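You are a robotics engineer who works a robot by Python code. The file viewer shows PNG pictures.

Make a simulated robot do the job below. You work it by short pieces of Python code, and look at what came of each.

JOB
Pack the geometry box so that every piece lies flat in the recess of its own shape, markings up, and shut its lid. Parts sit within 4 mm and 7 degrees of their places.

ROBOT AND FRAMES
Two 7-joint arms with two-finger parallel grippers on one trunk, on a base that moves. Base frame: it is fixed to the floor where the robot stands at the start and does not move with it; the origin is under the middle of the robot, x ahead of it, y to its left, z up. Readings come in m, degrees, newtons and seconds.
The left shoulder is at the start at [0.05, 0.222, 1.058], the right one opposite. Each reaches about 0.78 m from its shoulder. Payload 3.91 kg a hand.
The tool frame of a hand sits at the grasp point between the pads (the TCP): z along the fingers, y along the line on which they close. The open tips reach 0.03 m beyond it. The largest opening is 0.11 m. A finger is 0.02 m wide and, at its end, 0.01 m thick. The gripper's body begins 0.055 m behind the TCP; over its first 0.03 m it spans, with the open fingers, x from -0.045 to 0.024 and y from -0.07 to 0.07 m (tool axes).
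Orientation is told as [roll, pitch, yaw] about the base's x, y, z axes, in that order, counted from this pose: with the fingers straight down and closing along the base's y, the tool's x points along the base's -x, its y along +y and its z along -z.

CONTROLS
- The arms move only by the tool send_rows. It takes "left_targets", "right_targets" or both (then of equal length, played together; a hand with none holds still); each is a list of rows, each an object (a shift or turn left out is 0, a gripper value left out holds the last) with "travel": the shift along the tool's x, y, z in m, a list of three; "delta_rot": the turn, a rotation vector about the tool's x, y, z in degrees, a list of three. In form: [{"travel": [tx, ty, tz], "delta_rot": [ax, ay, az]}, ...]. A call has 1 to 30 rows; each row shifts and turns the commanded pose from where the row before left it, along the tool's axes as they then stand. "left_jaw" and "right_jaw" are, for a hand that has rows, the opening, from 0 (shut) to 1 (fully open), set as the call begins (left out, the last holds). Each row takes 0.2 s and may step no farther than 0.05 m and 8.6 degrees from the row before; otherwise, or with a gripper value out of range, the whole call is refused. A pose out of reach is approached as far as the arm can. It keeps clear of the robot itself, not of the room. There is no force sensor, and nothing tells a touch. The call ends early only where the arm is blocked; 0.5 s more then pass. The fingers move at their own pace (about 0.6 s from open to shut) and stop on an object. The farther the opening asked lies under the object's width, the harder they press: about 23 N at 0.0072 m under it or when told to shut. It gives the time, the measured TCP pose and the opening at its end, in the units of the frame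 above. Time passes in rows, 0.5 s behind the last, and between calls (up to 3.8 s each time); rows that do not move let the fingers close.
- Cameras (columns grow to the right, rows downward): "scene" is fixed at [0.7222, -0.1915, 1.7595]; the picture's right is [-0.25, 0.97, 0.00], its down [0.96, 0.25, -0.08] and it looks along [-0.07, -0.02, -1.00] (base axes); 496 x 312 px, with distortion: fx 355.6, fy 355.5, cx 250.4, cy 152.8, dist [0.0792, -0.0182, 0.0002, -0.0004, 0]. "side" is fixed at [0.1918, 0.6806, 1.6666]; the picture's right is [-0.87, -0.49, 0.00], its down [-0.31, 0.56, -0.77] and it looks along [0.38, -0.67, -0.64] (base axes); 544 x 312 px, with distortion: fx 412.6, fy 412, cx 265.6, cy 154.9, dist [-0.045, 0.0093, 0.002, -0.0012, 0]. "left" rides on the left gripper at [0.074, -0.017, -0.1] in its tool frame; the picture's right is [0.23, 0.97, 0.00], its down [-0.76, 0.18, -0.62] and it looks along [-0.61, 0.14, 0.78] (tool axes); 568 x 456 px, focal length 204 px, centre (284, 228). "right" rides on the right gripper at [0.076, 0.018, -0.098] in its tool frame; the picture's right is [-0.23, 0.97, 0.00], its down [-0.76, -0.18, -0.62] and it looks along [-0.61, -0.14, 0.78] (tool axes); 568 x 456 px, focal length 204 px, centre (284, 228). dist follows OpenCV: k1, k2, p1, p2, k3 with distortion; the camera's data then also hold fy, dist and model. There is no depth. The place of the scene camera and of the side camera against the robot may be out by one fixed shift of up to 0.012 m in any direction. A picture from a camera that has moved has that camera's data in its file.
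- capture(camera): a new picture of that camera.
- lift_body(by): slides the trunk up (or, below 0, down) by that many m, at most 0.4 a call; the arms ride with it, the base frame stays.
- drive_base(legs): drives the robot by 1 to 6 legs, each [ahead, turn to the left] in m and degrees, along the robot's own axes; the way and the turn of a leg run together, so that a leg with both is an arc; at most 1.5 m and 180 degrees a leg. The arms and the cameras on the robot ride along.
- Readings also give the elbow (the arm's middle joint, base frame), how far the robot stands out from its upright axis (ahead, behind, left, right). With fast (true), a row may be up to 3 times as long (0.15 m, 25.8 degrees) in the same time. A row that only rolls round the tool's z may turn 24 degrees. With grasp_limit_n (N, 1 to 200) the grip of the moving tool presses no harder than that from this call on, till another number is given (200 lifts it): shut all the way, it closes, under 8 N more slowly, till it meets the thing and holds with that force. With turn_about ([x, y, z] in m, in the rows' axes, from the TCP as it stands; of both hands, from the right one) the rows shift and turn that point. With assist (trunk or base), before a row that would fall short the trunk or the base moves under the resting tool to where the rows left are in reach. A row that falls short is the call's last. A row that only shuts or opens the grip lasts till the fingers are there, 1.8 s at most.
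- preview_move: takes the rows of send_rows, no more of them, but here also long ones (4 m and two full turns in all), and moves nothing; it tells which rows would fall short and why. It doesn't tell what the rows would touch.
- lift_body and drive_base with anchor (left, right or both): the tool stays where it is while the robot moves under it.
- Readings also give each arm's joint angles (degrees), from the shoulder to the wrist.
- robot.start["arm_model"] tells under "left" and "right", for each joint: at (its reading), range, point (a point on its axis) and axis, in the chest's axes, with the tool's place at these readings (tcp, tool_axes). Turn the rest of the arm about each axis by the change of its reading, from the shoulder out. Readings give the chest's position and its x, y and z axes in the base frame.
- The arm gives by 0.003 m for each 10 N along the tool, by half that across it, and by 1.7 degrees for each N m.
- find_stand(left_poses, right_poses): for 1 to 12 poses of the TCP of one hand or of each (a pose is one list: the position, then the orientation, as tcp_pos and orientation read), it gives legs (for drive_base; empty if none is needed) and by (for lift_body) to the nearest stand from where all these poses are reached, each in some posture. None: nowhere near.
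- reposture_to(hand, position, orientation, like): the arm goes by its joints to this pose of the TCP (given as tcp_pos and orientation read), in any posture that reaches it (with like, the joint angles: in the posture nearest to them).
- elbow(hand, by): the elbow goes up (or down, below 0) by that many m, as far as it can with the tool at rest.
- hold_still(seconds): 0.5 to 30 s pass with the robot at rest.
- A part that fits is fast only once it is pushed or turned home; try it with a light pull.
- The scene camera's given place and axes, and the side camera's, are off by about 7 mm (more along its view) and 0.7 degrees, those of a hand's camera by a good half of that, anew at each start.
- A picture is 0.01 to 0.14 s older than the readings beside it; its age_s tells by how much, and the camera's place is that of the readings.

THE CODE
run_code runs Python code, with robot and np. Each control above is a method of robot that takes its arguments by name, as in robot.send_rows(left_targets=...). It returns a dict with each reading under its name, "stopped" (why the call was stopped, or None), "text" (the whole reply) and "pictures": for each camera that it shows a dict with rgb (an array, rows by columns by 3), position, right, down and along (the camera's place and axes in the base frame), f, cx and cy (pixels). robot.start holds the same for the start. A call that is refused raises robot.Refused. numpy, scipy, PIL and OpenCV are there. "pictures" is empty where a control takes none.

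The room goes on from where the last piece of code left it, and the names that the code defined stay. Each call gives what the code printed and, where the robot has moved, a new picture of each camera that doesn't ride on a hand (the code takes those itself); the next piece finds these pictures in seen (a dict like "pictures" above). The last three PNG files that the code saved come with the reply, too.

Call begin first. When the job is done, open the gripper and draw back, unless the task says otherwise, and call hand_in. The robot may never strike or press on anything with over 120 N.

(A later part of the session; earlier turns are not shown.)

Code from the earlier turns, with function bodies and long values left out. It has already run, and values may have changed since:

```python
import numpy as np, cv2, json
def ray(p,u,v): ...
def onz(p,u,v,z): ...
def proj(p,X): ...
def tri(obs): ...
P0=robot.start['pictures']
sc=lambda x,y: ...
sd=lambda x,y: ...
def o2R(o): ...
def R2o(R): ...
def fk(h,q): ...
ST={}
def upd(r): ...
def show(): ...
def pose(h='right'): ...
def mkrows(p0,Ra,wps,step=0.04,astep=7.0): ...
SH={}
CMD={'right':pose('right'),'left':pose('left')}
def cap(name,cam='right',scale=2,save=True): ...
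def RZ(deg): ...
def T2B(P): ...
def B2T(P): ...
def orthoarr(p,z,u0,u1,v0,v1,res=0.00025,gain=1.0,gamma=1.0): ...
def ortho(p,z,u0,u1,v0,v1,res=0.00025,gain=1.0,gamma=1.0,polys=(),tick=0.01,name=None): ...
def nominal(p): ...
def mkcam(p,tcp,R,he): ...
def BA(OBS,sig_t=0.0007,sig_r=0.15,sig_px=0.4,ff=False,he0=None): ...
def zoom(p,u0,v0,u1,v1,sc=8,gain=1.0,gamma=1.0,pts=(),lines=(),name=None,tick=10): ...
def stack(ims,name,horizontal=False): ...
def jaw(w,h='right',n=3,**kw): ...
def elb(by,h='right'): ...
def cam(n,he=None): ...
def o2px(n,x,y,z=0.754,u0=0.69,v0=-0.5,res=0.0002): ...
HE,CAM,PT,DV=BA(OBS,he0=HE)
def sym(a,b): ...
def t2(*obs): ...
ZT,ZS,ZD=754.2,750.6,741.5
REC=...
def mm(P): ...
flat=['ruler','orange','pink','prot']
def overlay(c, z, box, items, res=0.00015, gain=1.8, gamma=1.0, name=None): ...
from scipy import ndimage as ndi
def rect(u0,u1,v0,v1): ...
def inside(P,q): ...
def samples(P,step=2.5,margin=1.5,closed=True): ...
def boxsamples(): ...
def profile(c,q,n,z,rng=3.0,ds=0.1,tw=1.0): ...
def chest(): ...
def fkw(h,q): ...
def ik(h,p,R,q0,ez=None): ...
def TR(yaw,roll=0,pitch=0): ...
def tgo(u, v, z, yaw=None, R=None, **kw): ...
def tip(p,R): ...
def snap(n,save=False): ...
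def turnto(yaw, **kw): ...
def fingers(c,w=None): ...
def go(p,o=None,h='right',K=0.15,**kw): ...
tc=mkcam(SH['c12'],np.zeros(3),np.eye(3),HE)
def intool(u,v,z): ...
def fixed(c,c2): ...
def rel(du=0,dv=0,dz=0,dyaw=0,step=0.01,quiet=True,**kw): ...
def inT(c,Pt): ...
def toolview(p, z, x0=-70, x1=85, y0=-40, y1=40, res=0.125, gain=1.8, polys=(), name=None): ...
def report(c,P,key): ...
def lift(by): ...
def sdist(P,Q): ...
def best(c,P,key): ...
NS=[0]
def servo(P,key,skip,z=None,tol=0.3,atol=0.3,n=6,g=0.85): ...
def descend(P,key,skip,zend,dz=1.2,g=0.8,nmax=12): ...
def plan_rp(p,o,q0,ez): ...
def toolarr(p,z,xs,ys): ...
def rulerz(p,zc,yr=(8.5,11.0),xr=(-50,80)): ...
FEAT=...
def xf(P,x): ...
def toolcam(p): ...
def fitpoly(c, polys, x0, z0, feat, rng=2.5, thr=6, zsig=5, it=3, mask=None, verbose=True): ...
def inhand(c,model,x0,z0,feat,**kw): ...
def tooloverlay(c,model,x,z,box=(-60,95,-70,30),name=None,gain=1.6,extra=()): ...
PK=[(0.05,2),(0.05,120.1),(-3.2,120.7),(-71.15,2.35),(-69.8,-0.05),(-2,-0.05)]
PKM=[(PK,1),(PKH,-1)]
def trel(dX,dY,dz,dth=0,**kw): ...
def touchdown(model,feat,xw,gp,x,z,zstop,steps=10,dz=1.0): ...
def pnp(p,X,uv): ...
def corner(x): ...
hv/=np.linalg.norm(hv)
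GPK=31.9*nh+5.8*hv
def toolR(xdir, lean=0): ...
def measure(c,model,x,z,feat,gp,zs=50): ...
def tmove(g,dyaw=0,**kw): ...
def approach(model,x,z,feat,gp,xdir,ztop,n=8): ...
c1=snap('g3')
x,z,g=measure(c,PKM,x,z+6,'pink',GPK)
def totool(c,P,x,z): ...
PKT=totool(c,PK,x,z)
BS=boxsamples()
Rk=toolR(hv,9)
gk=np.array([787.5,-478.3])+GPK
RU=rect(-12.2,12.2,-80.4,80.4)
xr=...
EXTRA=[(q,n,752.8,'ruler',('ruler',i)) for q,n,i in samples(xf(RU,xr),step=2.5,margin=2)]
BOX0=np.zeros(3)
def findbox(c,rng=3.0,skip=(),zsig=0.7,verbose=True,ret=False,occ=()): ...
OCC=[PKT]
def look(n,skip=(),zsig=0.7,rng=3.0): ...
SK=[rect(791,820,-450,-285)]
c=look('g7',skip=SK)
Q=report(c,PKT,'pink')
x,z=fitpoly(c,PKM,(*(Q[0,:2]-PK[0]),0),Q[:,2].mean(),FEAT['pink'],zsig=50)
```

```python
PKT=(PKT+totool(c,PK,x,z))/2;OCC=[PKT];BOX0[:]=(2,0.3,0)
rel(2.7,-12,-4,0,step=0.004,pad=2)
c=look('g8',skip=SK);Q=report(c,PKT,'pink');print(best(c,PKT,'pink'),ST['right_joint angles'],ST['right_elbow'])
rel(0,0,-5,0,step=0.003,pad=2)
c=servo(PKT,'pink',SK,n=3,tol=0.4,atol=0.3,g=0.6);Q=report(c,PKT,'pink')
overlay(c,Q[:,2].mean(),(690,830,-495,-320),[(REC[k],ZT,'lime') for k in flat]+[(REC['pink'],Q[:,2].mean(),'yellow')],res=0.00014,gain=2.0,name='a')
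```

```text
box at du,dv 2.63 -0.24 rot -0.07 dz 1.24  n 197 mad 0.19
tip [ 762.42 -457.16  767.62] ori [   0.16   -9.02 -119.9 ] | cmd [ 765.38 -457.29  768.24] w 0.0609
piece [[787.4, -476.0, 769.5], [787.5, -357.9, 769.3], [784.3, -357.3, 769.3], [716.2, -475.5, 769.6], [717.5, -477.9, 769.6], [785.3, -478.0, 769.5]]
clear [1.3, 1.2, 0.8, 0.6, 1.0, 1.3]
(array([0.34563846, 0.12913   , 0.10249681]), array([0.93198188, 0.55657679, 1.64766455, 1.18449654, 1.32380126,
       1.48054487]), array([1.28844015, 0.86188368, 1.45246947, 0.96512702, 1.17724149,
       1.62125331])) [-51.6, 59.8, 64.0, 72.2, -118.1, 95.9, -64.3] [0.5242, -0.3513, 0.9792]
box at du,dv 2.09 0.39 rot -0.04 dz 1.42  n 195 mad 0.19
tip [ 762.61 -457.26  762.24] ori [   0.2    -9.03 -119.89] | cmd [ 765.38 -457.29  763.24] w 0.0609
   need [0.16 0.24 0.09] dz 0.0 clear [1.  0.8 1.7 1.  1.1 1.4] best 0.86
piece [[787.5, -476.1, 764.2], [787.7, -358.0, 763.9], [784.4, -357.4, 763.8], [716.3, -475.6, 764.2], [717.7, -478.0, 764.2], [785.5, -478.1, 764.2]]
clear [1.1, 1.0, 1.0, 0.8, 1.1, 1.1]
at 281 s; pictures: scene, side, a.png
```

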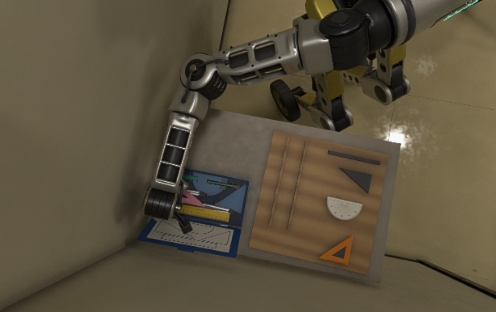

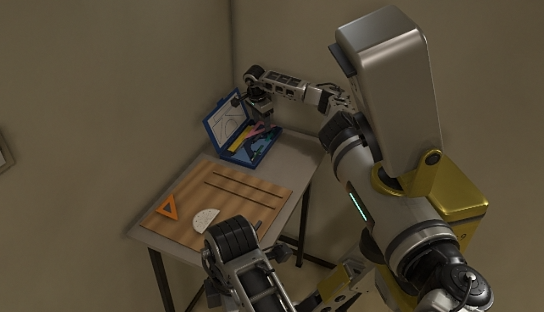

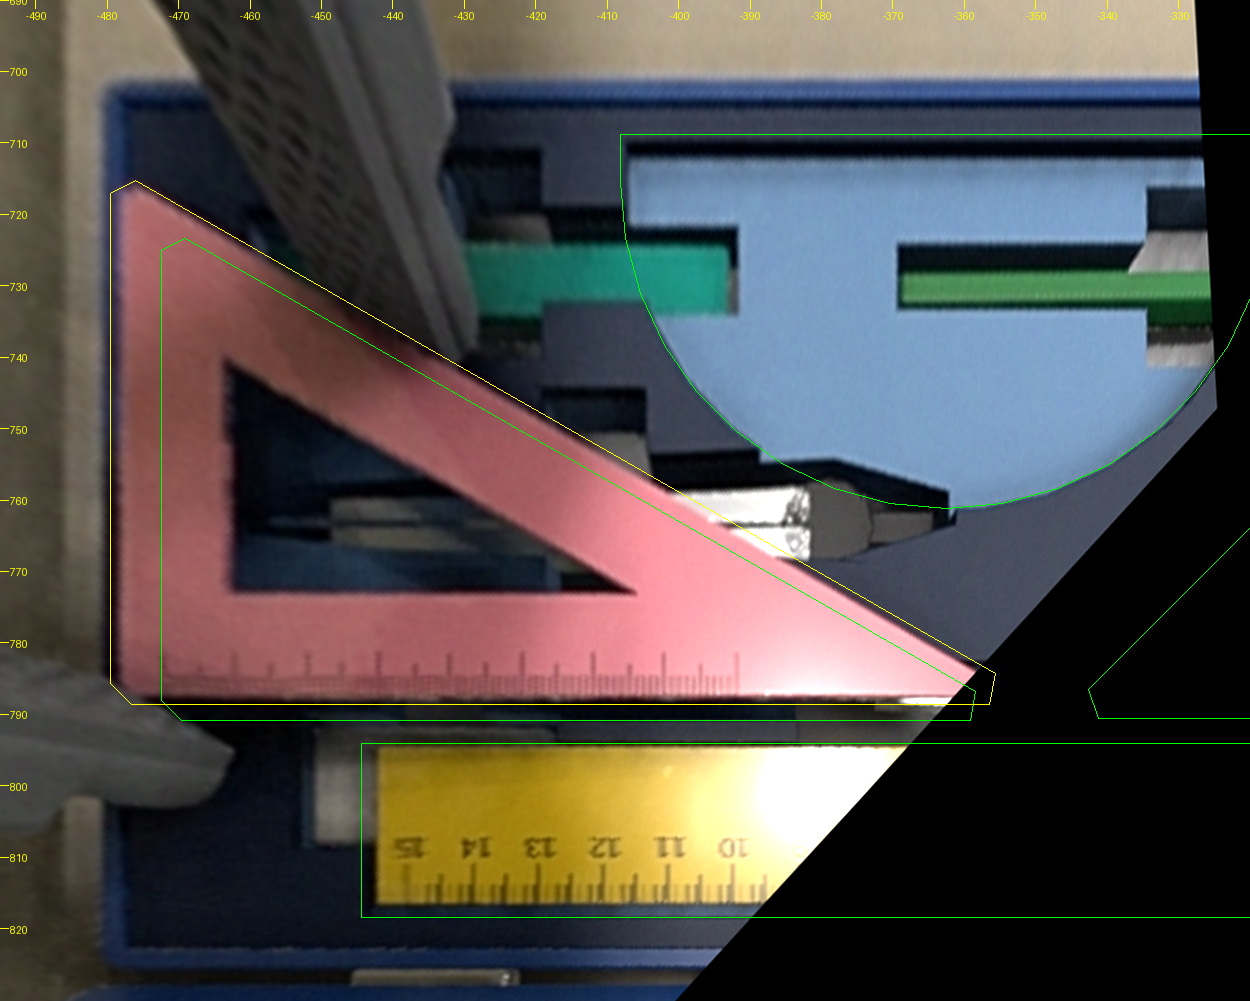

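```python
rel(0.1,0.1,-2.2,0,pad=1)
c=servo(PKT,'pink',SK,n=2,tol=0.4,atol=0.3,g=0.6)
rel(0,0,-2.0,0,pad=1)
c=servo(PKT,'pink',SK,n=4,tol=0.3,atol=0.3,g=0.55);Q=report(c,PKT,'pink')
```

```text
box at du,dv 1.99 0.07 rot 0.02 dz 1.43  n 192 mad 0.18
tip [ 763.36 -457.13  759.8 ] ori [ 5.0000e-02 -9.0500e+00 -1.1991e+02] | cmd [ 765.48 -457.19  761.04] w 0.0609
   need [-0.6   0.1   0.13] dz 0.0 clear [1.8 1.3 1.5 0.2 0.7 1.5] best 0.86
box at du,dv 1.98 0.42 rot -0.01 dz 0.85  n 191 mad 0.19
tip [ 762.55 -457.24  760.05] ori [   0.15   -9.02 -119.9 ] | cmd [ 765.13 -457.13  761.04] w 0.0609
   need [0.21 0.21 0.11] dz 0.0 clear [1.  0.7 1.7 1.  1.2 1.4] best 0.86
box at du,dv 2.24 0.09 rot 0.01 dz 1.82  n 189 mad 0.17
tip [ 762.37 -457.32  757.89] ori [ 5.0000e-02 -9.0300e+00 -1.1991e+02] | cmd [ 765.13 -457.13  759.04] w 0.0609
   need [0.4  0.29 0.13] dz 0.0 clear [0.8 0.6 1.8 1.2 1.2 1.3] best 0.86
box at du,dv 2.27 0.06 rot 0.02 dz 1.80  n 189 mad 0.12
tip [ 762.46 -457.29  757.99] ori [ 1.1000e-01 -9.0100e+00 -1.1993e+02] | cmd [ 765.35 -456.97  759.04] w 0.0609
   need [0.31 0.26 0.14] dz 0.0 clear [0.9 0.6 1.8 1.1 1.2 1.3] best 0.86
box at du,dv 2.40 0.10 rot -0.03 dz 1.56  n 192 mad 0.19
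tip [ 762.27 -456.34  757.94] ori [ 1.100e-01 -9.040e+00 -1.199e+02] | cmd [ 765.52 -456.83  759.04] w 0.0609
   need [ 0.5  -0.69  0.12] dz 0.0 clear [1.2 0.  0.9 1.3 2.  2.3] best 0.86
box at du,dv 2.12 0.03 rot -0.07 dz 0.69  n 192 mad 0.17
tip [ 763.37 -457.08  758.92] ori [   0.19   -9.05 -119.89] | cmd [ 765.79 -457.21  759.04] w 0.0609
   need [-0.6   0.05  0.09] dz 0.0 clear [1.8 1.4 1.4 0.3 0.7 1.6] best 0.86
box at du,dv 1.96 0.04 rot -0.03 dz 0.67  n 191 mad 0.18
tip [ 763.43 -457.05  758.94] ori [   0.19   -9.05 -119.87] | cmd [ 765.46 -457.18  759.04] w 0.0609
   need [-0.67  0.02  0.07] dz 0.0 clear [1.9 1.4 1.4 0.2 0.7 1.6] best 0.86
piece [[788.4, -475.8, 760.8], [788.5, -357.7, 760.5], [785.2, -357.1, 760.5], [717.2, -475.4, 760.9], [718.5, -477.8, 760.9], [786.3, -477.9, 760.9]]
clear [0.3, 0.2, 1.4, 1.4, 1.7, 0.7]
at 285 s; pictures: scene, side
```

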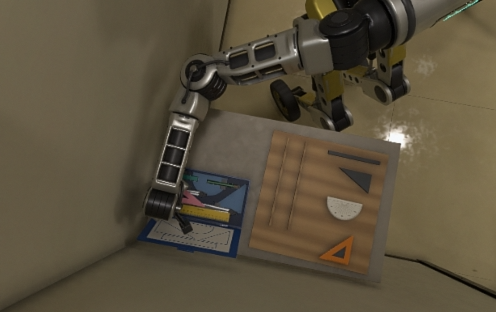

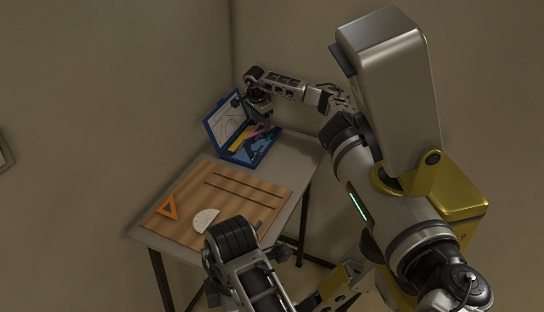

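```python
def hunt(P,key,skip,want=0.55,n=8,g=0.45):
    for i in range(n+1):
        NS[0]+=1;c=look('v%d'%NS[0],skip=skip);x,now,bst=best(c,P,key);print('   need',x.round(2),'min clear %.2f of %.2f'%(now.min(),bst.min()))
        if now.min()>=want: return c,True
        if i==n or max(abs(x[:2]))>4: break
        rel(g*x[0],g*x[1],0,g*x[2],pad=2)
    return c,False
c,ok=hunt(PKT,'pink',SK,want=0.58)
if ok:
    print(jaw(0.066,n=4))
    rel(du=1,dv=2,dz=20,step=0.01)
    OCC=[]
    tgo(760,-400,805,yaw=-90,step=0.02,jaw=1,pad=3)
    c=look('g9',skip=SK+[REC['pink']])
    x,z=fitpoly(c,PKM,(787.5,-478.3,0),752.9,FEAT['pink'],zsig=50)
    overlay(c,752.9,(690,830,-495,-320),[(REC[k],ZT,'lime') for k in flat],res=0.00014,gain=2.0,name='a')
```

```text
box at du,dv 1.97 0.04 rot -0.05 dz 0.69  n 192 mad 0.18
tip [ 763.45 -457.04  758.91] ori [   0.19   -9.05 -119.85] | cmd [ 765.46 -457.18  759.04] w 0.0609
   need [-0.68  0.01  0.05] min clear 0.24 of 0.86
box at du,dv 2.23 0.11 rot -0.02 dz 1.08  n 190 mad 0.15
tip [ 762.43 -457.28  757.83] ori [   0.12   -8.99 -119.9 ] | cmd [ 765.15 -457.18  759.04] w 0.0609
   need [0.33 0.25 0.12] min clear 0.62 of 0.86
0.066
r [0.7873, -0.3422, 0.8367] [-0.1, -0.2, -86.0] err [0.  1.1 1.7] [-0.2  0.1 -0.2] w 0.1098 q [-54.7, 56.1, 72.3, 85.4, -110.3, 100.6, -86.9] elb [0.5004, -0.3581, 0.9803] cz 1.0725
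box at du,dv 2.46 0.77 rot -0.19 dz 0.10  n 261 mad 0.11
tip [ 757.26 -400.3   806.  ] ori [ -0.12  -0.2  -90.05] | cmd [ 760.02 -399.84  805.25] w 0.1098
fit [ 7.8735e+02 -4.7735e+02  2.4000e-01] z 754.26 n 228 mad 0.20 {(0, 0): (-0.02, 58), (0, 2): (0.1, 67), (0, 4): (0.16, 32), (1, 0): (0.01, 26), (1, 1): (0.19, 30), (1, 2): (1.03, 15)}
at 290 s; pictures: scene, side, a.png
```

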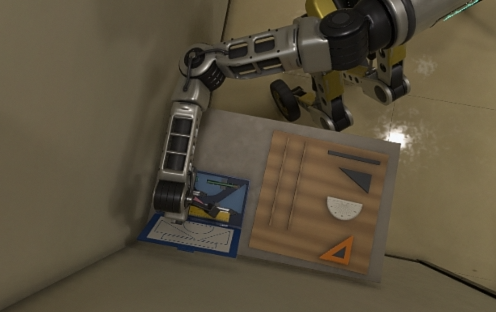

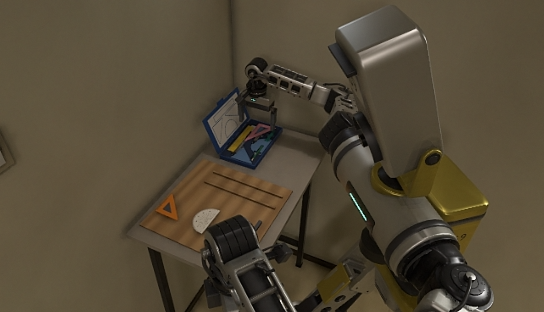

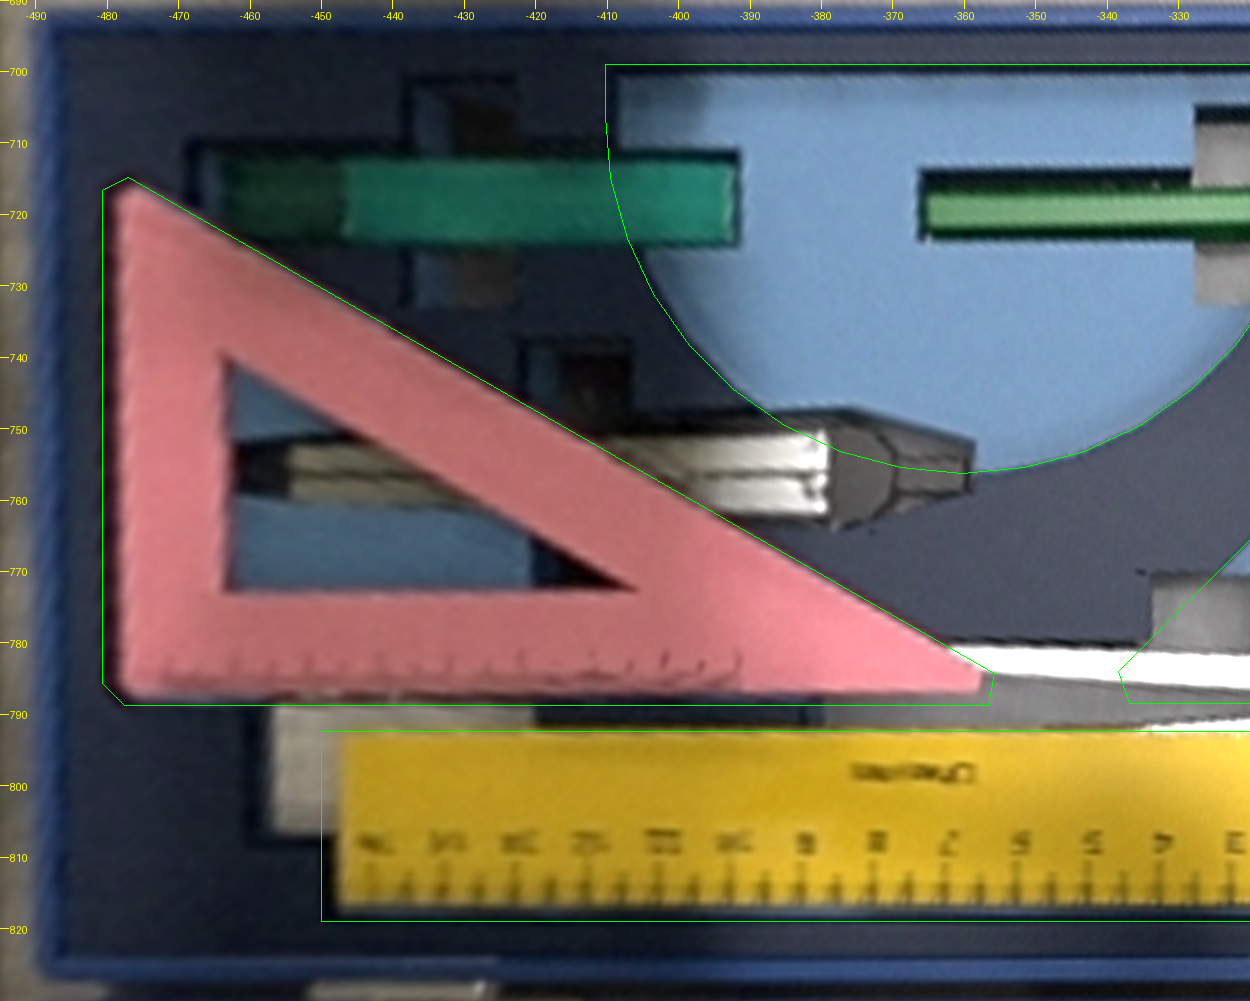

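```python
xk,_=fitpoly(c,PKM,x,752.9,FEAT['pink'],zsig=0.01)
EXTRA+=[(q,n,752.9,'pink',('pink',i)) for q,n,i in samples(xf(PK,xk),step=2.5,margin=2)]
SK.append(REC['pink'])
tgo(760,-200,815,yaw=-90,quiet=True,jaw=0.064/0.11)
tgo(740,10,815,yaw=-91.9)
elb(0.15)
tgo(727.3,18.8,790,yaw=-91.9)
tgo(727.3,18.8,768,step=0.01,pad=2)
c=snap('t1');print(tip(c['tcp'],c['R']),c['w'])
def protm(R=48.3,b=7.0,n=36): return [(-b,-R),(-b,R)]+[(R*np.sin(a),R*np.cos(a)) for a in np.linspace(0,np.pi,n+1)]
PR=protm();
def samples(P,step=2.5,margin=1.5,closed=True):
    P=np.array(P,float);A=0.5*np.sum(P[:,0]*np.roll(P[:,1],-1)-P[:,1]*np.roll(P[:,0],-1));out=[]
    for i in range(len(P)):
        a,b=P[i],P[(i+1)%len(P)];L=np.linalg.norm(b-a)
        if L<2*margin and not(len(P)>20 and L>1): continue
        t=(b-a)/L;n=np.array([t[1],-t[0]])*np.sign(A)
        k=int(max(L-2*margin,0)//step)+1
        for s in (np.linspace(margin,L-margin,k) if k>1 else [L/2]): out.append((a+t*s,n,i))
    return out
x,z=fitpoly(c,[(PR,1)],(707,19.4,-1.9),754.3,FEAT['prot'],zsig=0.01)
overlay(c,z,(680,775,-45,85),[(xf(PR,x),z,'red')]+[(F[:,:2],z,'red') for F in fingers(c)],res=0.0001,gain=1.3,name='a')
```

```text
fit [ 7.8736e+02 -4.7797e+02  2.5000e-01] z 752.90 n 229 mad 0.22 {(0, 0): (0.1, 58), (0, 2): (0.21, 67), (0, 4): (0.51, 32), (1, 0): (0.01, 26), (1, 1): (0.17, 31), (1, 2): (0.74, 15)}
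r [0.7361, 0.0638, 0.8445] [-0.1, 0.0, -87.8] err [-1.2 -0.4 -0.5] [-0.   0.1 -0.1] w 0.0644 q [-52.0, 116.4, 34.6, 110.0, -80.9, 65.9, -11.2] elb [0.6775, -0.1936, 1.15] cz 1.0741
elbow None [0.6486, -0.102, 1.2542] [-37.9, 144.6, 1.3, 110.0, -49.7, 38.0, -27.3] err [ 1.2  0.7 -0.5]
r [0.7256, 0.071, 0.8205] [-0.2, 0.0, -87.7] err [ 1.6 -1.   0.5] [-0.   0.2 -0. ] w 0.0644 q [-42.5, 144.2, 4.1, 111.2, -55.7, 35.4, -20.5] elb [0.6563, -0.0907, 1.2401] cz 1.0741
r [0.7248, 0.0718, 0.7987] [-0.2, 0.0, -87.8] err [ 0.8 -0.2  0.7] [-0.   0.2 -0.1] w 0.0644 q [-47.0, 141.4, 7.0, 110.2, -62.2, 35.1, -15.9] elb [0.6685, -0.093, 1.2169] cz 1.0739
[727.79365333  18.33155794 768.56303877] 0.0644
fit [707.91  18.14  -1.97] z 754.30 n 87 mad 0.11
at 296 s; pictures: scene, side, a.png
```

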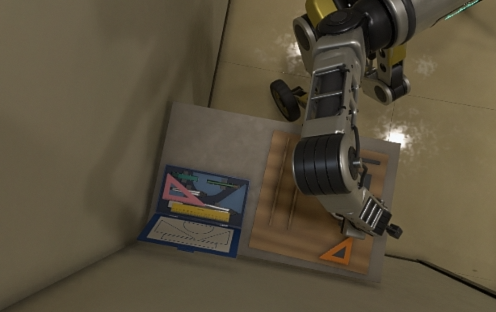

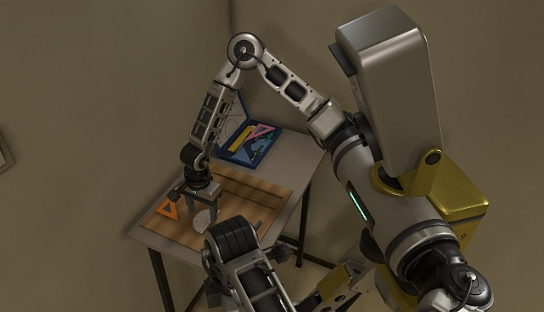

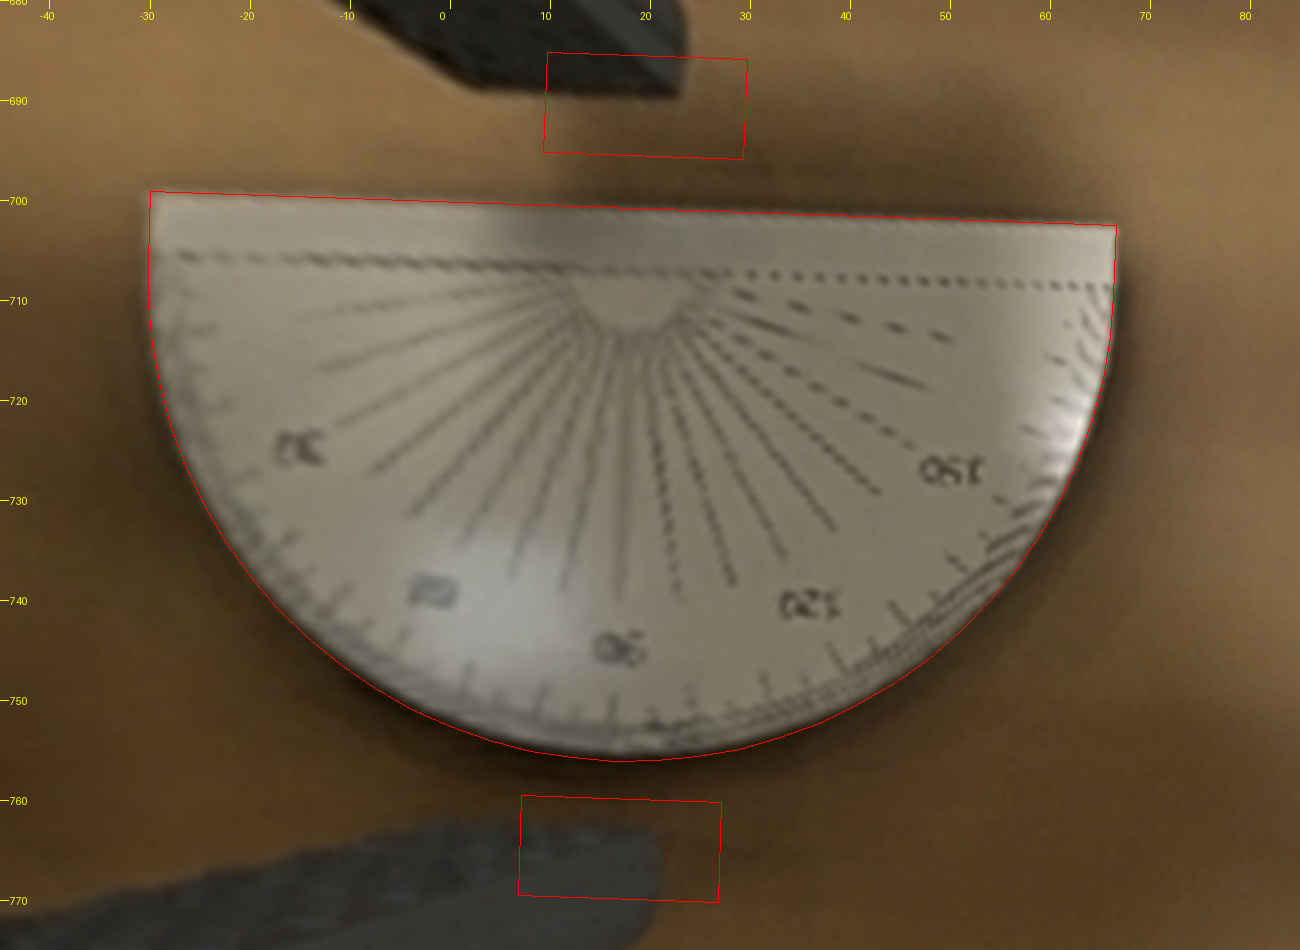

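```python
PR=protm(48.3,6.25);PRM=[(PR,1)];GPR=(21.0,0)
x,z=fitpoly(c,PRM,x,754.3,FEAT['prot'],zsig=50)
c,x,z=approach(PRM,x,z,'prot',GPR,np.array([0,1.]),28.7)
overlay(c,z,(680,775,-45,85),[(xf(PR,x),z,'red')]+[(F[:,:2],z,'red') for F in fingers(c)],res=0.00012,gain=1.3,name='a')
print(tip(c['tcp'],c['R']),tip(*CMD['right']))
```

```text
fit [707.18  18.12  -1.98] z 754.20 n 87 mad 0.00 
grip point in tool [-0.93  0.45 44.34] rot -0.03 piece [707.2  18.1  -2. ] 754.2
grip point in tool [-0.72  0.25 37.55] rot -0.10 piece [706.5  18.4  -2.1] 754.4
grip point in tool [-0.78 -0.09 31.03] rot -0.06 piece [706.8  17.5  -2. ] 754.7
grip point in tool [-0.86  0.13 29.58] rot -0.04 piece [707.1  17.9  -2.1] 754.2
grip point in tool [ 0.19 -0.05 29.41] rot -0.08 piece [706.9  17.9  -2. ] 754.2
grip point in tool [ 0.13 -0.05 28.42] rot -0.04 piece [707.4  17.6  -2. ] 754.3
[728.44638957  16.74833835 752.73116711] [727.82547143  16.57525611 752.73456823]
at 299 s; pictures: scene, side, a.png
```

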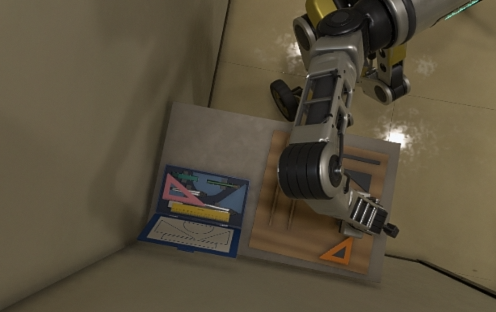

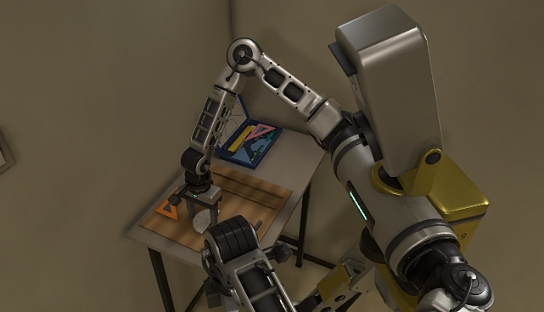

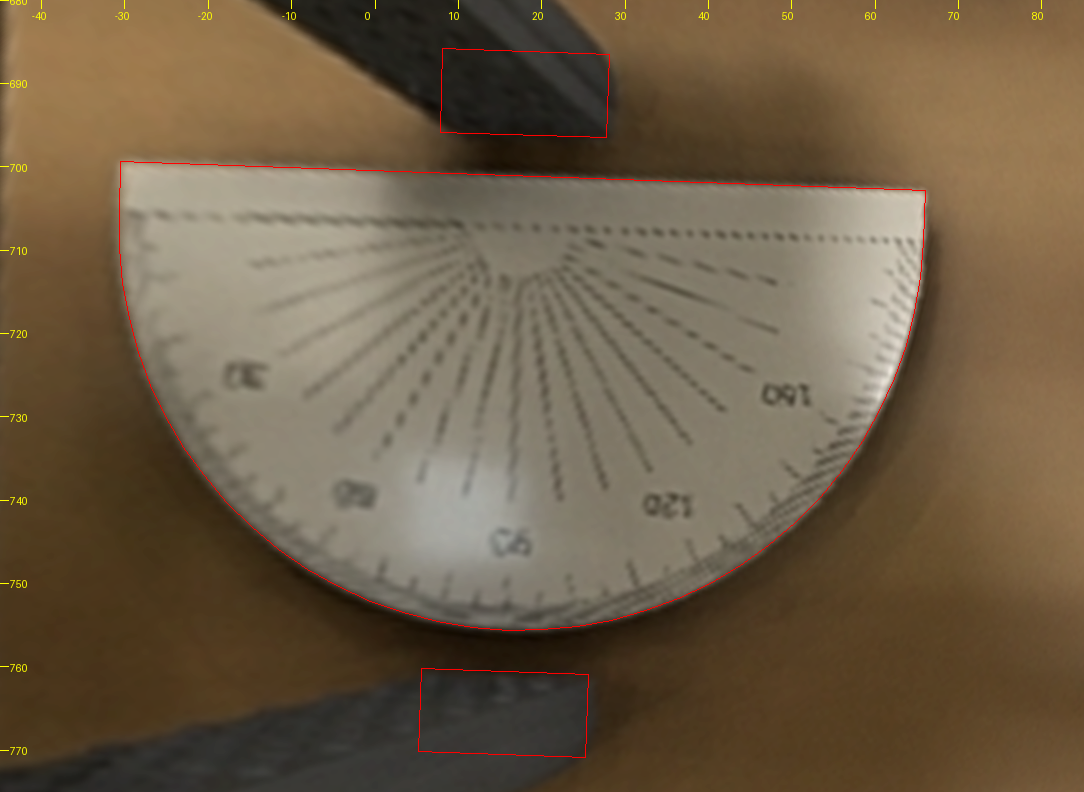

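```python
print(jaw(0,n=7,grasp_limit_n=10))
c1=snap('t2');x,z,g=measure(c1,PRM,x,z,'prot',GPR);print(g.round(2))
rel(dz=6,step=0.003,pad=3)
c=snap('t3');x,z,g=measure(c,PRM,x,z+6,'prot',GPR);print(g.round(2),c['w'])
assert abs(g[2]-28.5)<1 and c['w']>0.05
PRT=totool(c,PR,x,z);OCC=[PRT]
REC['prot']=[(699.6,-409.5),(699.6,-310.5)]+[(706.9+49.5*np.sin(a),-360+49.5*np.cos(a)) for a in np.radians(np.arange(0,181,10))];BS=boxsamples()
rel(dz=40,step=0.02)
tgo(730,-360,800,yaw=-90,step=0.03)
tgo(730,-359.7,768,yaw=-90,step=0.01,pad=2)
c=look('t4',skip=SK);Q=inT(c,PRT);print(best(c,PRT,'prot')[0])
x,z=fitpoly(c,PRM,(*(Q[0,:2]-PR[0]),0),Q[:,2].mean(),FEAT['prot'],zsig=50);print((totool(c,PR,x,z)-PRT)[[0,1,20]].round(2))
overlay(c,z,(680,830,-440,-260),[(REC[k],ZT,'lime') for k in flat]+[(REC['prot'],z,'yellow'),(xf(RU,xr),752.8,'red'),(xf(PK,xk),752.9,'red')],res=0.00014,gain=1.6,name='a')
```

```text
0.0532
fit [707.35  17.82  -2.19] z 754.38 n 86 mad 0.00 
[ 0.03  0.12 28.5 ]
fit [707.8   18.1   -2.12] z 760.21 n 86 mad 0.01 
[ 0.07  0.14 28.47] 0.0532
r [0.7541, -0.3075, 0.83] [0.0, -0.2, -86.0] err [-0.3 -1.9  0. ] [-0.2 -0.  -0.2] w 0.0532 q [24.6, 125.0, -77.7, 98.8, -53.6, 44.5, -86.9] elb [0.5412, -0.3156, 1.2162] cz 1.0748
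r [0.7557, -0.3065, 0.7978] [0.0, -0.2, -86.0] err [ 1.3 -1.2 -0.2] [-0.2 -0.  -0.2] w 0.0532 q [23.2, 120.6, -79.4, 97.4, -55.3, 40.5, -85.5] elb [0.5557, -0.3154, 1.1986] cz 1.0748
box at du,dv 2.89 -0.70 rot -0.14 dz 0.27  n 153 mad 0.09
tip [ 727.68 -359.99  767.53] ori [ 9.00e-02 -1.60e-01 -9.01e+01] | cmd [ 730.18 -359.9   767.97] w 0.0532
[-0.63539908 -0.08665449 -0.09993269]
fit [ 7.0691e+02 -3.5992e+02  9.0000e-02] z 769.60 n 87 mad 0.10 
[[ 0.03  0.08 -0.38]
 [ 0.03  0.11 -0.83]
 [ 0.01  0.09 -0.47]]
at 308 s; pictures: scene, side, a.png
```

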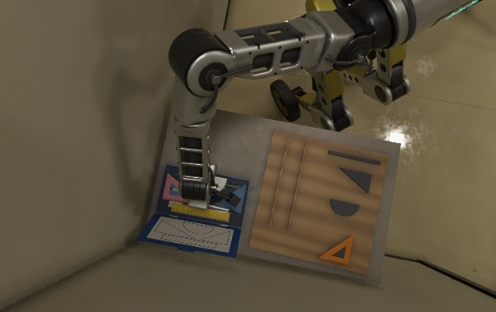

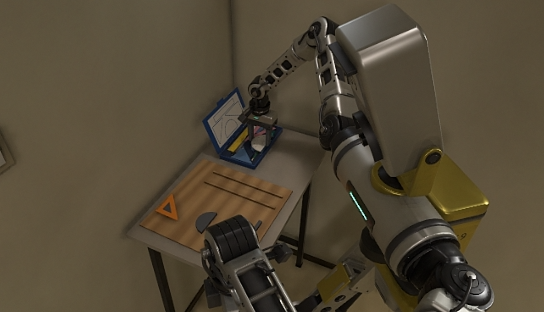

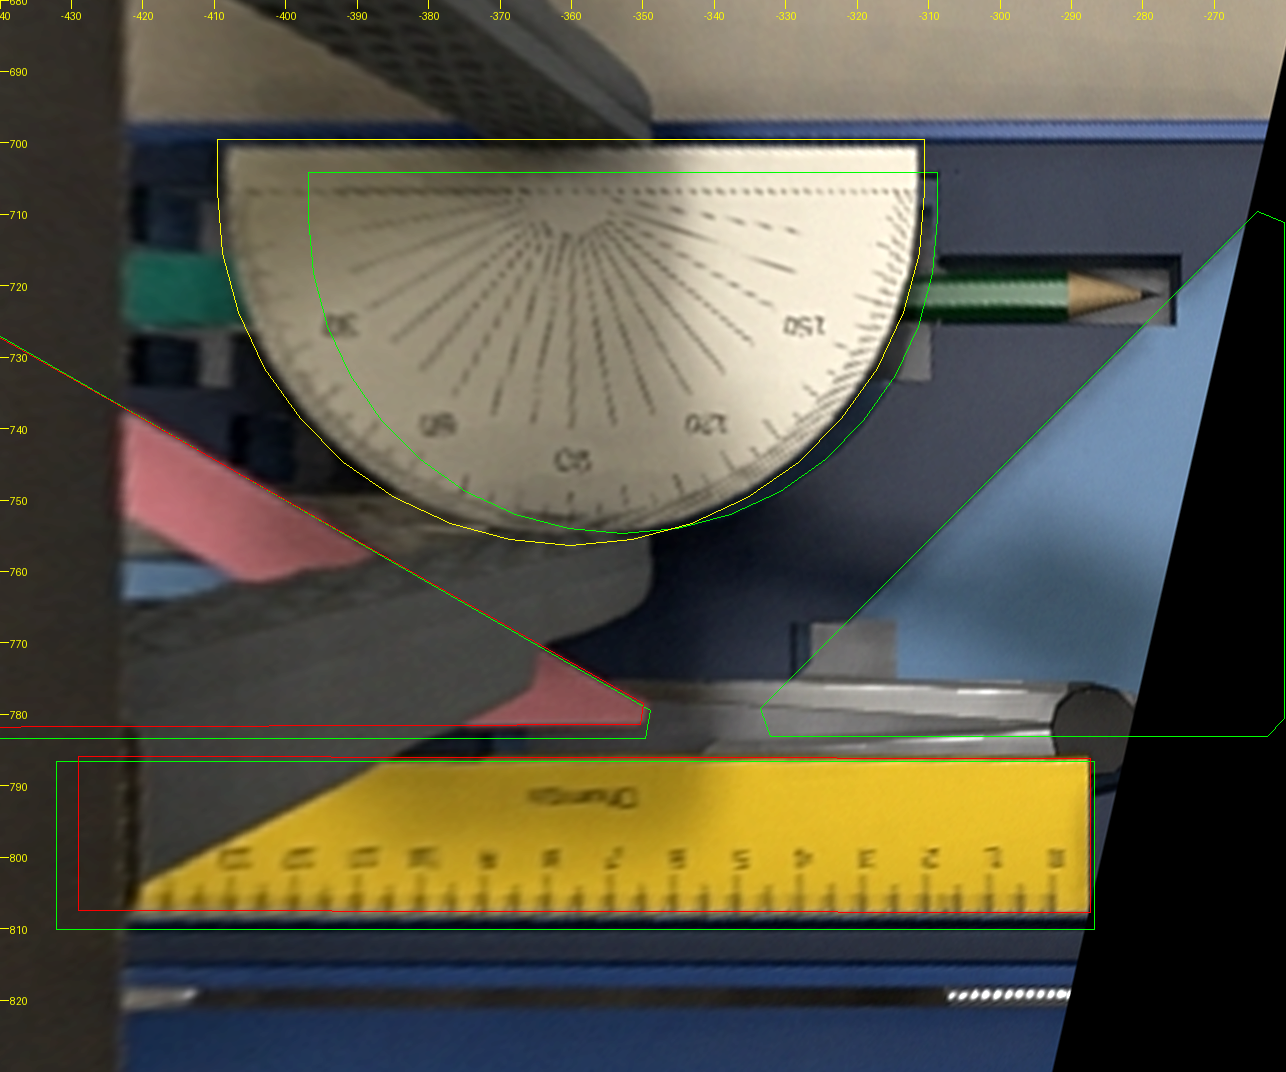

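```python
t8=49.5*np.tan(np.pi/8)
REC['prot2']=[(699.6,-409.5),(699.6,-310.5),(706.9+t8,-310.5),(756.4,-360+t8),(756.4,-360-t8),(706.9+t8,-409.5)]
BOX0[:]=(2.4,-0.2,-0.05)
rel(0,0,-6,0,step=0.004,pad=1)
c=servo(PRT,'prot2',SK,n=2,tol=0.4,atol=0.3,g=0.6)
rel(0,0,-2.8,0,pad=1)
c,ok=hunt(PRT,'prot2',SK,want=0.75);print(inT(c,PRT)[:,2].mean(),ok)
```

```text
box at du,dv 2.61 -0.24 rot -0.12 dz 0.36  n 149 mad 0.09
tip [ 727.2  -358.84  761.89] ori [ 6.00e-02 -1.20e-01 -9.01e+01] | cmd [ 730.18 -359.9   761.97] w 0.0532
   need [ 0.41 -1.24 -0.09] dz 0.0 clear [0.4 0.  0.7 1.8 2.4 2.4] best 0.89
box at du,dv 2.63 -0.39 rot -0.09 dz 0.41  n 150 mad 0.10
tip [ 726.42 -359.9   761.86] ori [ 5.000e-02 -1.500e-01 -9.016e+01] | cmd [ 730.43 -360.64  761.97] w 0.0532
   need [ 1.18 -0.18 -0.04] dz 0.0 clear [-0.3  1.   2.   2.5  2.3  1.4] best 0.89
box at du,dv 2.78 -0.24 rot -0.12 dz 0.31  n 147 mad 0.10
tip [ 727.68 -360.68  761.89] ori [-2.000e-02 -1.400e-01 -9.014e+01] | cmd [ 731.14 -360.75  761.97] w 0.0532
   need [-0.08  0.6  -0.05] dz 0.0 clear [0.9 1.8 1.7 1.3 0.8 0.6] best 0.89
box at du,dv 2.72 -0.56 rot -0.05 dz 0.30  n 144 mad 0.10
tip [ 727.75 -360.52  759.17] ori [ 6.000e-02 -1.700e-01 -9.015e+01] | cmd [ 731.14 -360.75  759.17] w 0.0532
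   need [-0.15  0.44 -0.05] min clear 0.74 of 0.89
box at du,dv 2.70 -0.50 rot -0.04 dz 0.35  n 144 mad 0.10
tip [ 727.71 -360.44  759.16] ori [ 6.000e-02 -1.700e-01 -9.016e+01] | cmd [ 731.07 -360.55  759.17] w 0.0532
   need [-0.11  0.35 -0.04] min clear 0.82 of 0.89
760.7017797726642 True
at 311 s; pictures: scene, side
```

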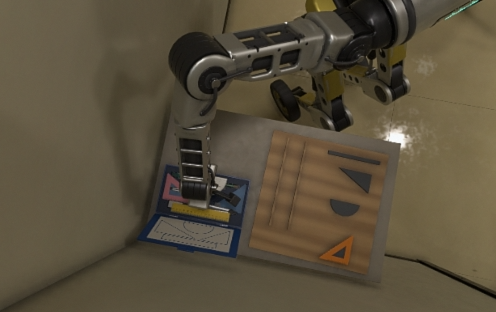

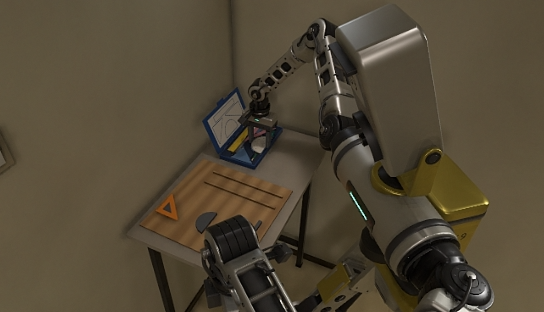

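```python
print(jaw(0.059,n=4))
rel(dz=20,step=0.01)
OCC=[]
tgo(755,-345,805,yaw=-90,step=0.02,jaw=1,pad=3)
SK.append(REC['prot'])
c=look('t5',skip=SK)
x,z=fitpoly(c,PRM,(706.9,-360,0),752.9,FEAT['prot'],zsig=50)
overlay(c,752.9,(680,830,-460,-245),[(REC[k],ZT,'lime') for k in flat],res=0.00015,gain=1.8,name='a')
```

```text
0.0589
r [0.7768, -0.29, 0.8342] [0.1, -0.1, -86.0] err [-1.4 -1.2 -0.8] [-0.1 -0.1 -0.2] w 0.1102 q [22.1, 122.3, -71.5, 95.9, -54.8, 47.7, -83.6] elb [0.5573, -0.3129, 1.2094] cz 1.0748
box at du,dv 2.80 -0.61 rot -0.15 dz -0.19  n 304 mad 0.10
tip [ 751.42 -344.92  804.45] ori [ 1.500e-01 -7.000e-02 -9.004e+01] | cmd [ 754.77 -345.17  804.88] w 0.1102
fit [ 7.0669e+02 -3.5998e+02  2.0000e-02] z 753.90 n 87 mad 0.01
at 315 s; pictures: scene, side, a.png
```

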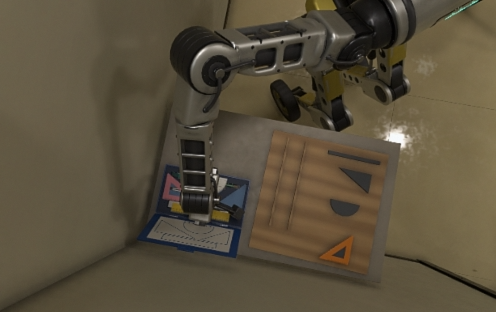

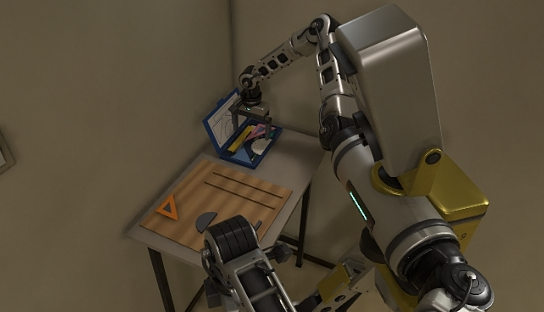

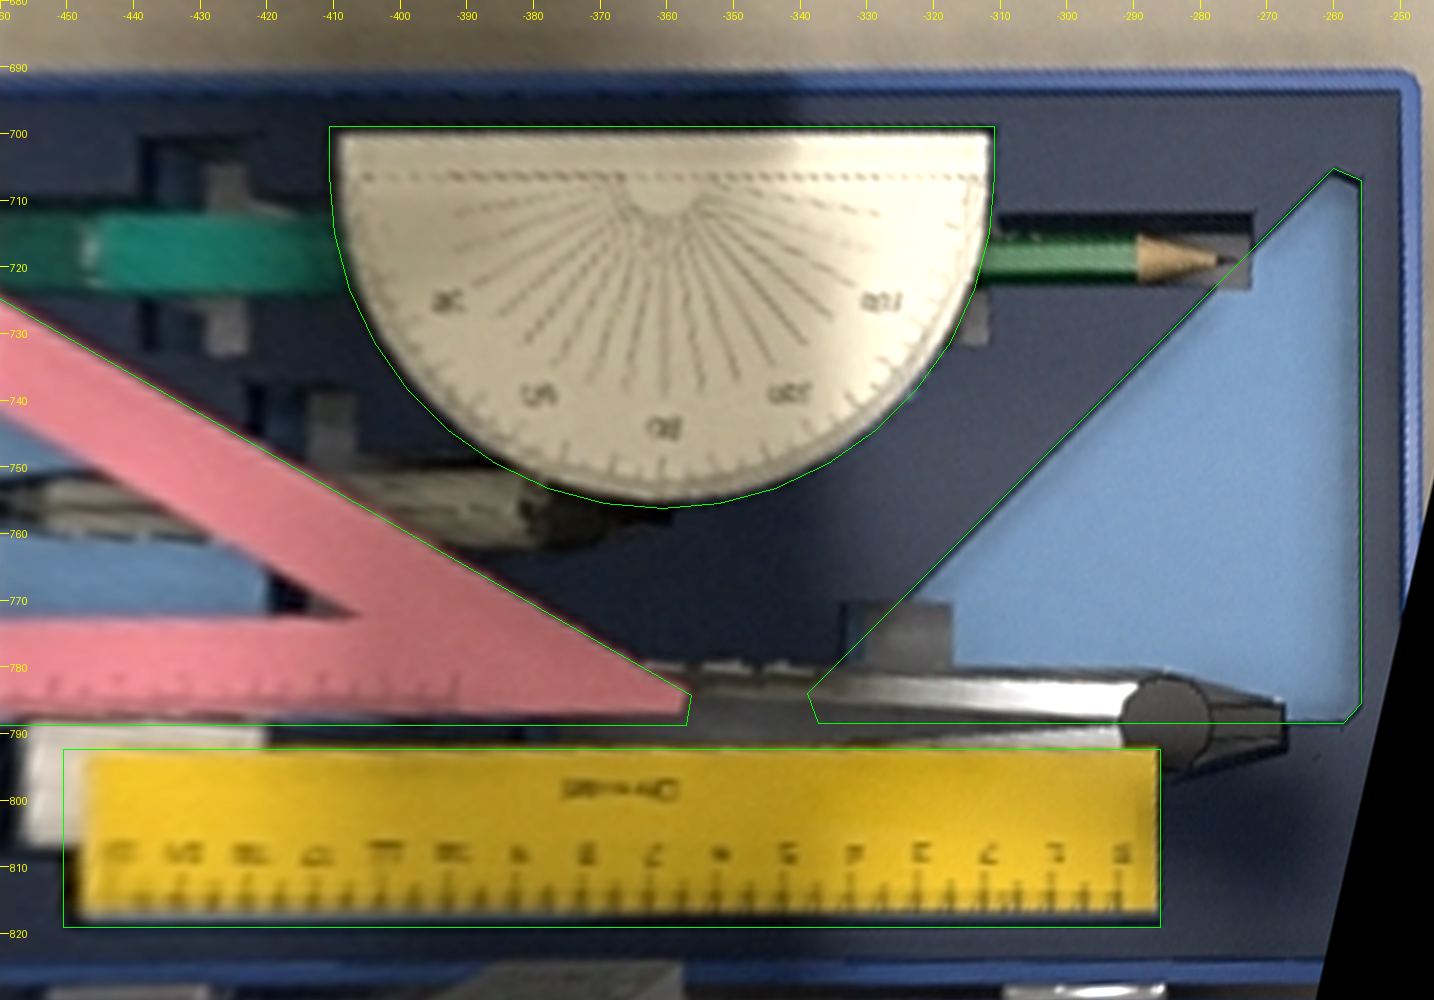

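```python
xt,_=fitpoly(c,PRM,x,752.9,FEAT['prot'],zsig=0.01)
EXTRA+=[(q,n,752.9,'prot',('prot',i)) for q,n,i in samples(xf(PR,xt),step=2.5,margin=2)]
print('table far edge',[(B2T(onz(cam(n),u/2,v/2,.7385))*1000).round() for n,u,v in[('r2',728,20),('r2',765,320),('c5',196,160),('c5',500,70),('c6',853,10),('c6',815,290)]])
c0=mkcam(dict(P0['right']),np.array([0.3615,-0.241,0.9582]),o2R([0,0,0]),HE)
print('far skirting foot',[(B2T(onz(c0,u,v,0))*1000).round() for u,v in[(280,205),(328,192.5)]])
OR=[(0,-2),(0,-78.6),(-3.2,-79.7),(-79.7,-3.2),(-78.6,0),(-2,0)];ORH=[(-14.5,-14.5),(-14.5,-48),(-48,-14.5)];ORM=[(OR,1),(ORH,-1)]
for n in('c9','c5','c8'): xo,zo=fitpoly(cam(n),ORM,(870.7,53.5,-2),754.2,FEAT['orange'],zsig=0.01)
stack([overlay(cam(n),754.2,(780,890,-40,70),[(xf(OR,xo),754.2,'lime'),(xf(ORH,xo),754.2,'lime')],res=0.00015,gain=1.6) for n in('c9','c5')],'a',True)
```

```text
fit [ 706.39 -360.45    0.  ] z 752.90 n 87 mad 0.11 
table far edge [array([902., -66., 738.]), array([ 902., -177.,  738.]), array([903., 147., 738.]), array([899.,  -9., 738.]), array([903.,  18., 738.]), array([903., -84., 738.])]
far skirting foot [array([ 903., -456.,    0.]), array([ 906., -165.,    0.])]
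fit [869.87  52.84  -2.32] z 754.20 n 154 mad 0.31 {(0, 0): (1.36, 15), (0, 2): (0.01, 53), (0, 4): (0.14, 37), (1, 0): (-0.05, 14), (1, 1): (1.24, 21), (1, 2): (0.91, 14)}
fit [870.55  52.6   -2.11] z 754.20 n 178 mad 0.31 {(0, 0): (0.31, 37), (0, 2): (0.11, 53), (0, 4): (0.48, 37), (1, 0): (0.39, 15), (1, 1): (1.39, 22), (1, 2): (0.12, 14)}
fit [871.04  53.75  -1.4 ] z 754.20 n 134 mad 0.60 {(0, 0): (0.39, 23), (0, 2): (1.59, 28), (0, 4): (0.24, 37), (1, 0): (2.11, 11), (1, 1): (-0.12, 20), (1, 2): (1.13, 15)}
at 315 s; pictures: a.png
```

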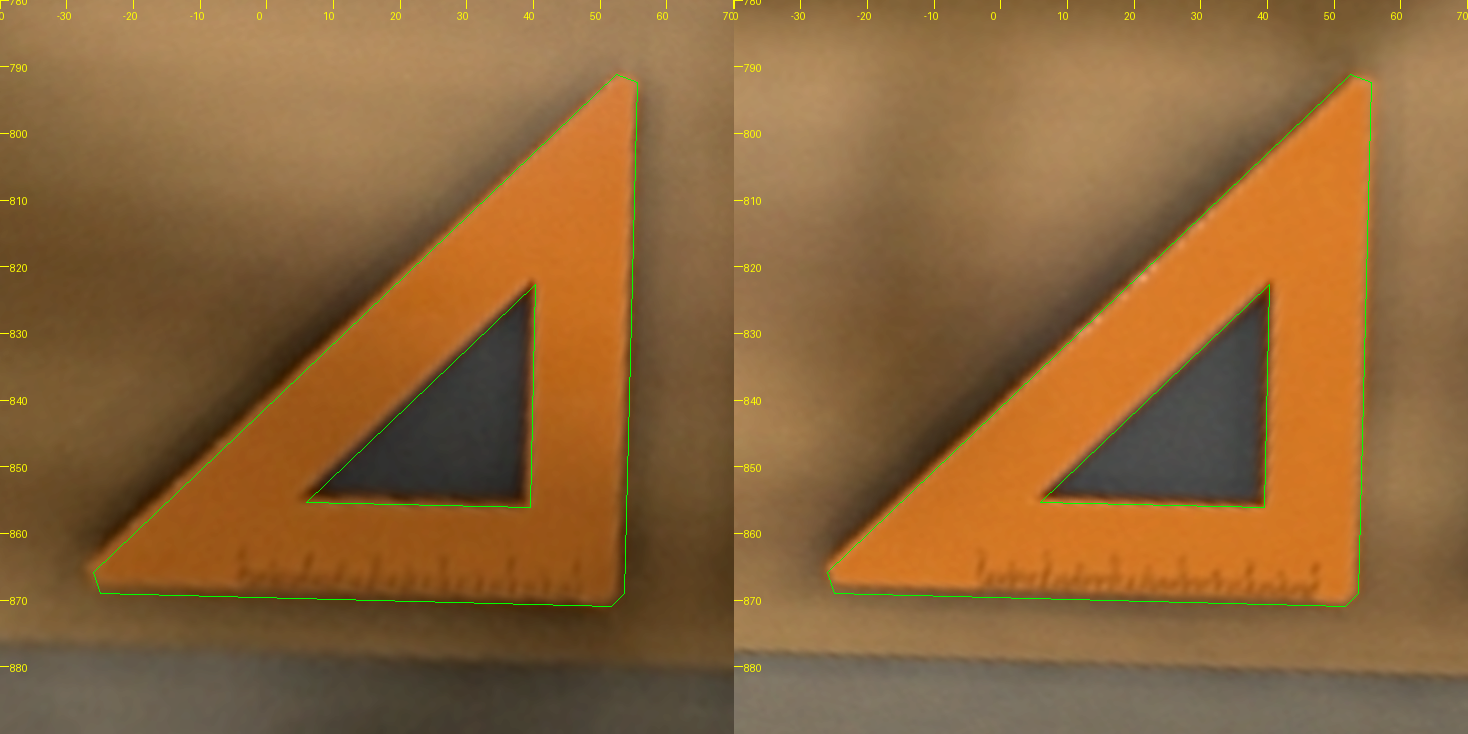

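```python
FEAT['orange']=lambda v:v[:,0]-0.3*v[:,2]
for n in('c9','c5'): xo,zo=fitpoly(cam(n),ORM,(870.3,52.8,-2.2),754.2,FEAT['orange'],zsig=0.01)
ov=np.array([-1,1.])/np.sqrt(2);GOR=np.array([-21.2,-21.2])
gp=xf([GOR],xo)[0];Rp=toolR(RZ(xo[2])[:2,:2]@ov,7);print(gp,R2o(Rp))
tgo(760,-200,820,yaw=-85,quiet=True,jaw=0.064/0.11)
tgo(810,20,815,R=Rp)
elb(0.15)
tgo(*(gp+ov*4),785,R=Rp,step=0.02)
tgo(*(gp+ov*1.5),765,R=Rp,step=0.01,pad=2)
c=snap('o1');x,z,g=measure(c,ORM,xo,754.2,'orange',GOR,zs=0.01);print(g.round(2),tip(c['tcp'],c['R']),c['w'])
overlay(c,z,(780,895,-40,75),[(xf(OR,x),z,'lime'),(xf(ORH,x),z,'lime')]+[(F[:,:2]+(B2T(c['R'][:,2])*(F[:,2].mean()-z))[:2],z,'red') for F in fingers(c)],res=0.0001,gain=1.6,name='a')
```

```text
fit [870.76  52.65  -2.22] z 754.20 n 179 mad 0.11 {(0, 0): (-0.21, 37), (0, 2): (-0.1, 53), (0, 4): (-0.19, 37), (1, 0): (-0.09, 15), (1, 1): (0.0, 22), (1, 2): (-0.11, 15)}
fit [870.86  53.31  -2.15] z 754.20 n 179 mad 0.19 {(0, 0): (-0.41, 37), (0, 2): (-0.1, 53), (0, 4): (-0.29, 37), (1, 0): (-0.09, 15), (1, 1): (-0.0, 22), (1, 2): (-0.1, 15)}
[848.88070205  32.9144128 ] [  0.          -7.         -42.94752904]
r [0.804, 0.0812, 0.8472] [-0.1, -7.2, -43.1] err [ 0.3 -0.6  2.4] [-0.2 -0.1 -0.2] w 0.0638 q [-51.3, 133.5, 23.1, 94.5, -69.8, 58.0, -64.6] elb [0.6784, -0.1183, 1.1917] cz 1.0739
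elbow None [0.6602, -0.0746, 1.2294] [-46.6, 146.2, 7.5, 94.5, -52.5, 46.2, -72.9] err [ 0.2 -0.7  2. ]
r [0.8378, 0.0978, 0.8145] [-0.2, -7.2, -43.1] err [-0.7 -2.3 -0.3] [-0.3 -0.  -0.2] w 0.0638 q [-60.0, 141.1, 20.7, 81.6, -59.9, 52.5, -73.3] elb [0.6835, -0.0714, 1.1749] cz 1.0735
r [0.8393, 0.0978, 0.7954] [-0.1, -7.3, -43.1] err [-1.1 -0.7  0.6] [-0.3 -0.2 -0.2] w 0.0638 q [-63.1, 141.5, 20.9, 80.2, -60.1, 50.3, -73.4] elb [0.6912, -0.0613, 1.1654] cz 1.0735
fit [870.78  52.22  -2.08] z 754.20 n 179 mad 0.10 {(0, 0): (-0.0, 37), (0, 2): (0.01, 53), (0, 4): (0.2, 37), (1, 0): (-0.2, 15), (1, 1): (-0.1, 22), (1, 2): (0.1, 15)}
[-7.400e-01  3.000e-02  4.181e+01] [847.30651483  33.44729997 765.8211918 ] 0.0638
at 323 s; pictures: scene, side, a.png
```

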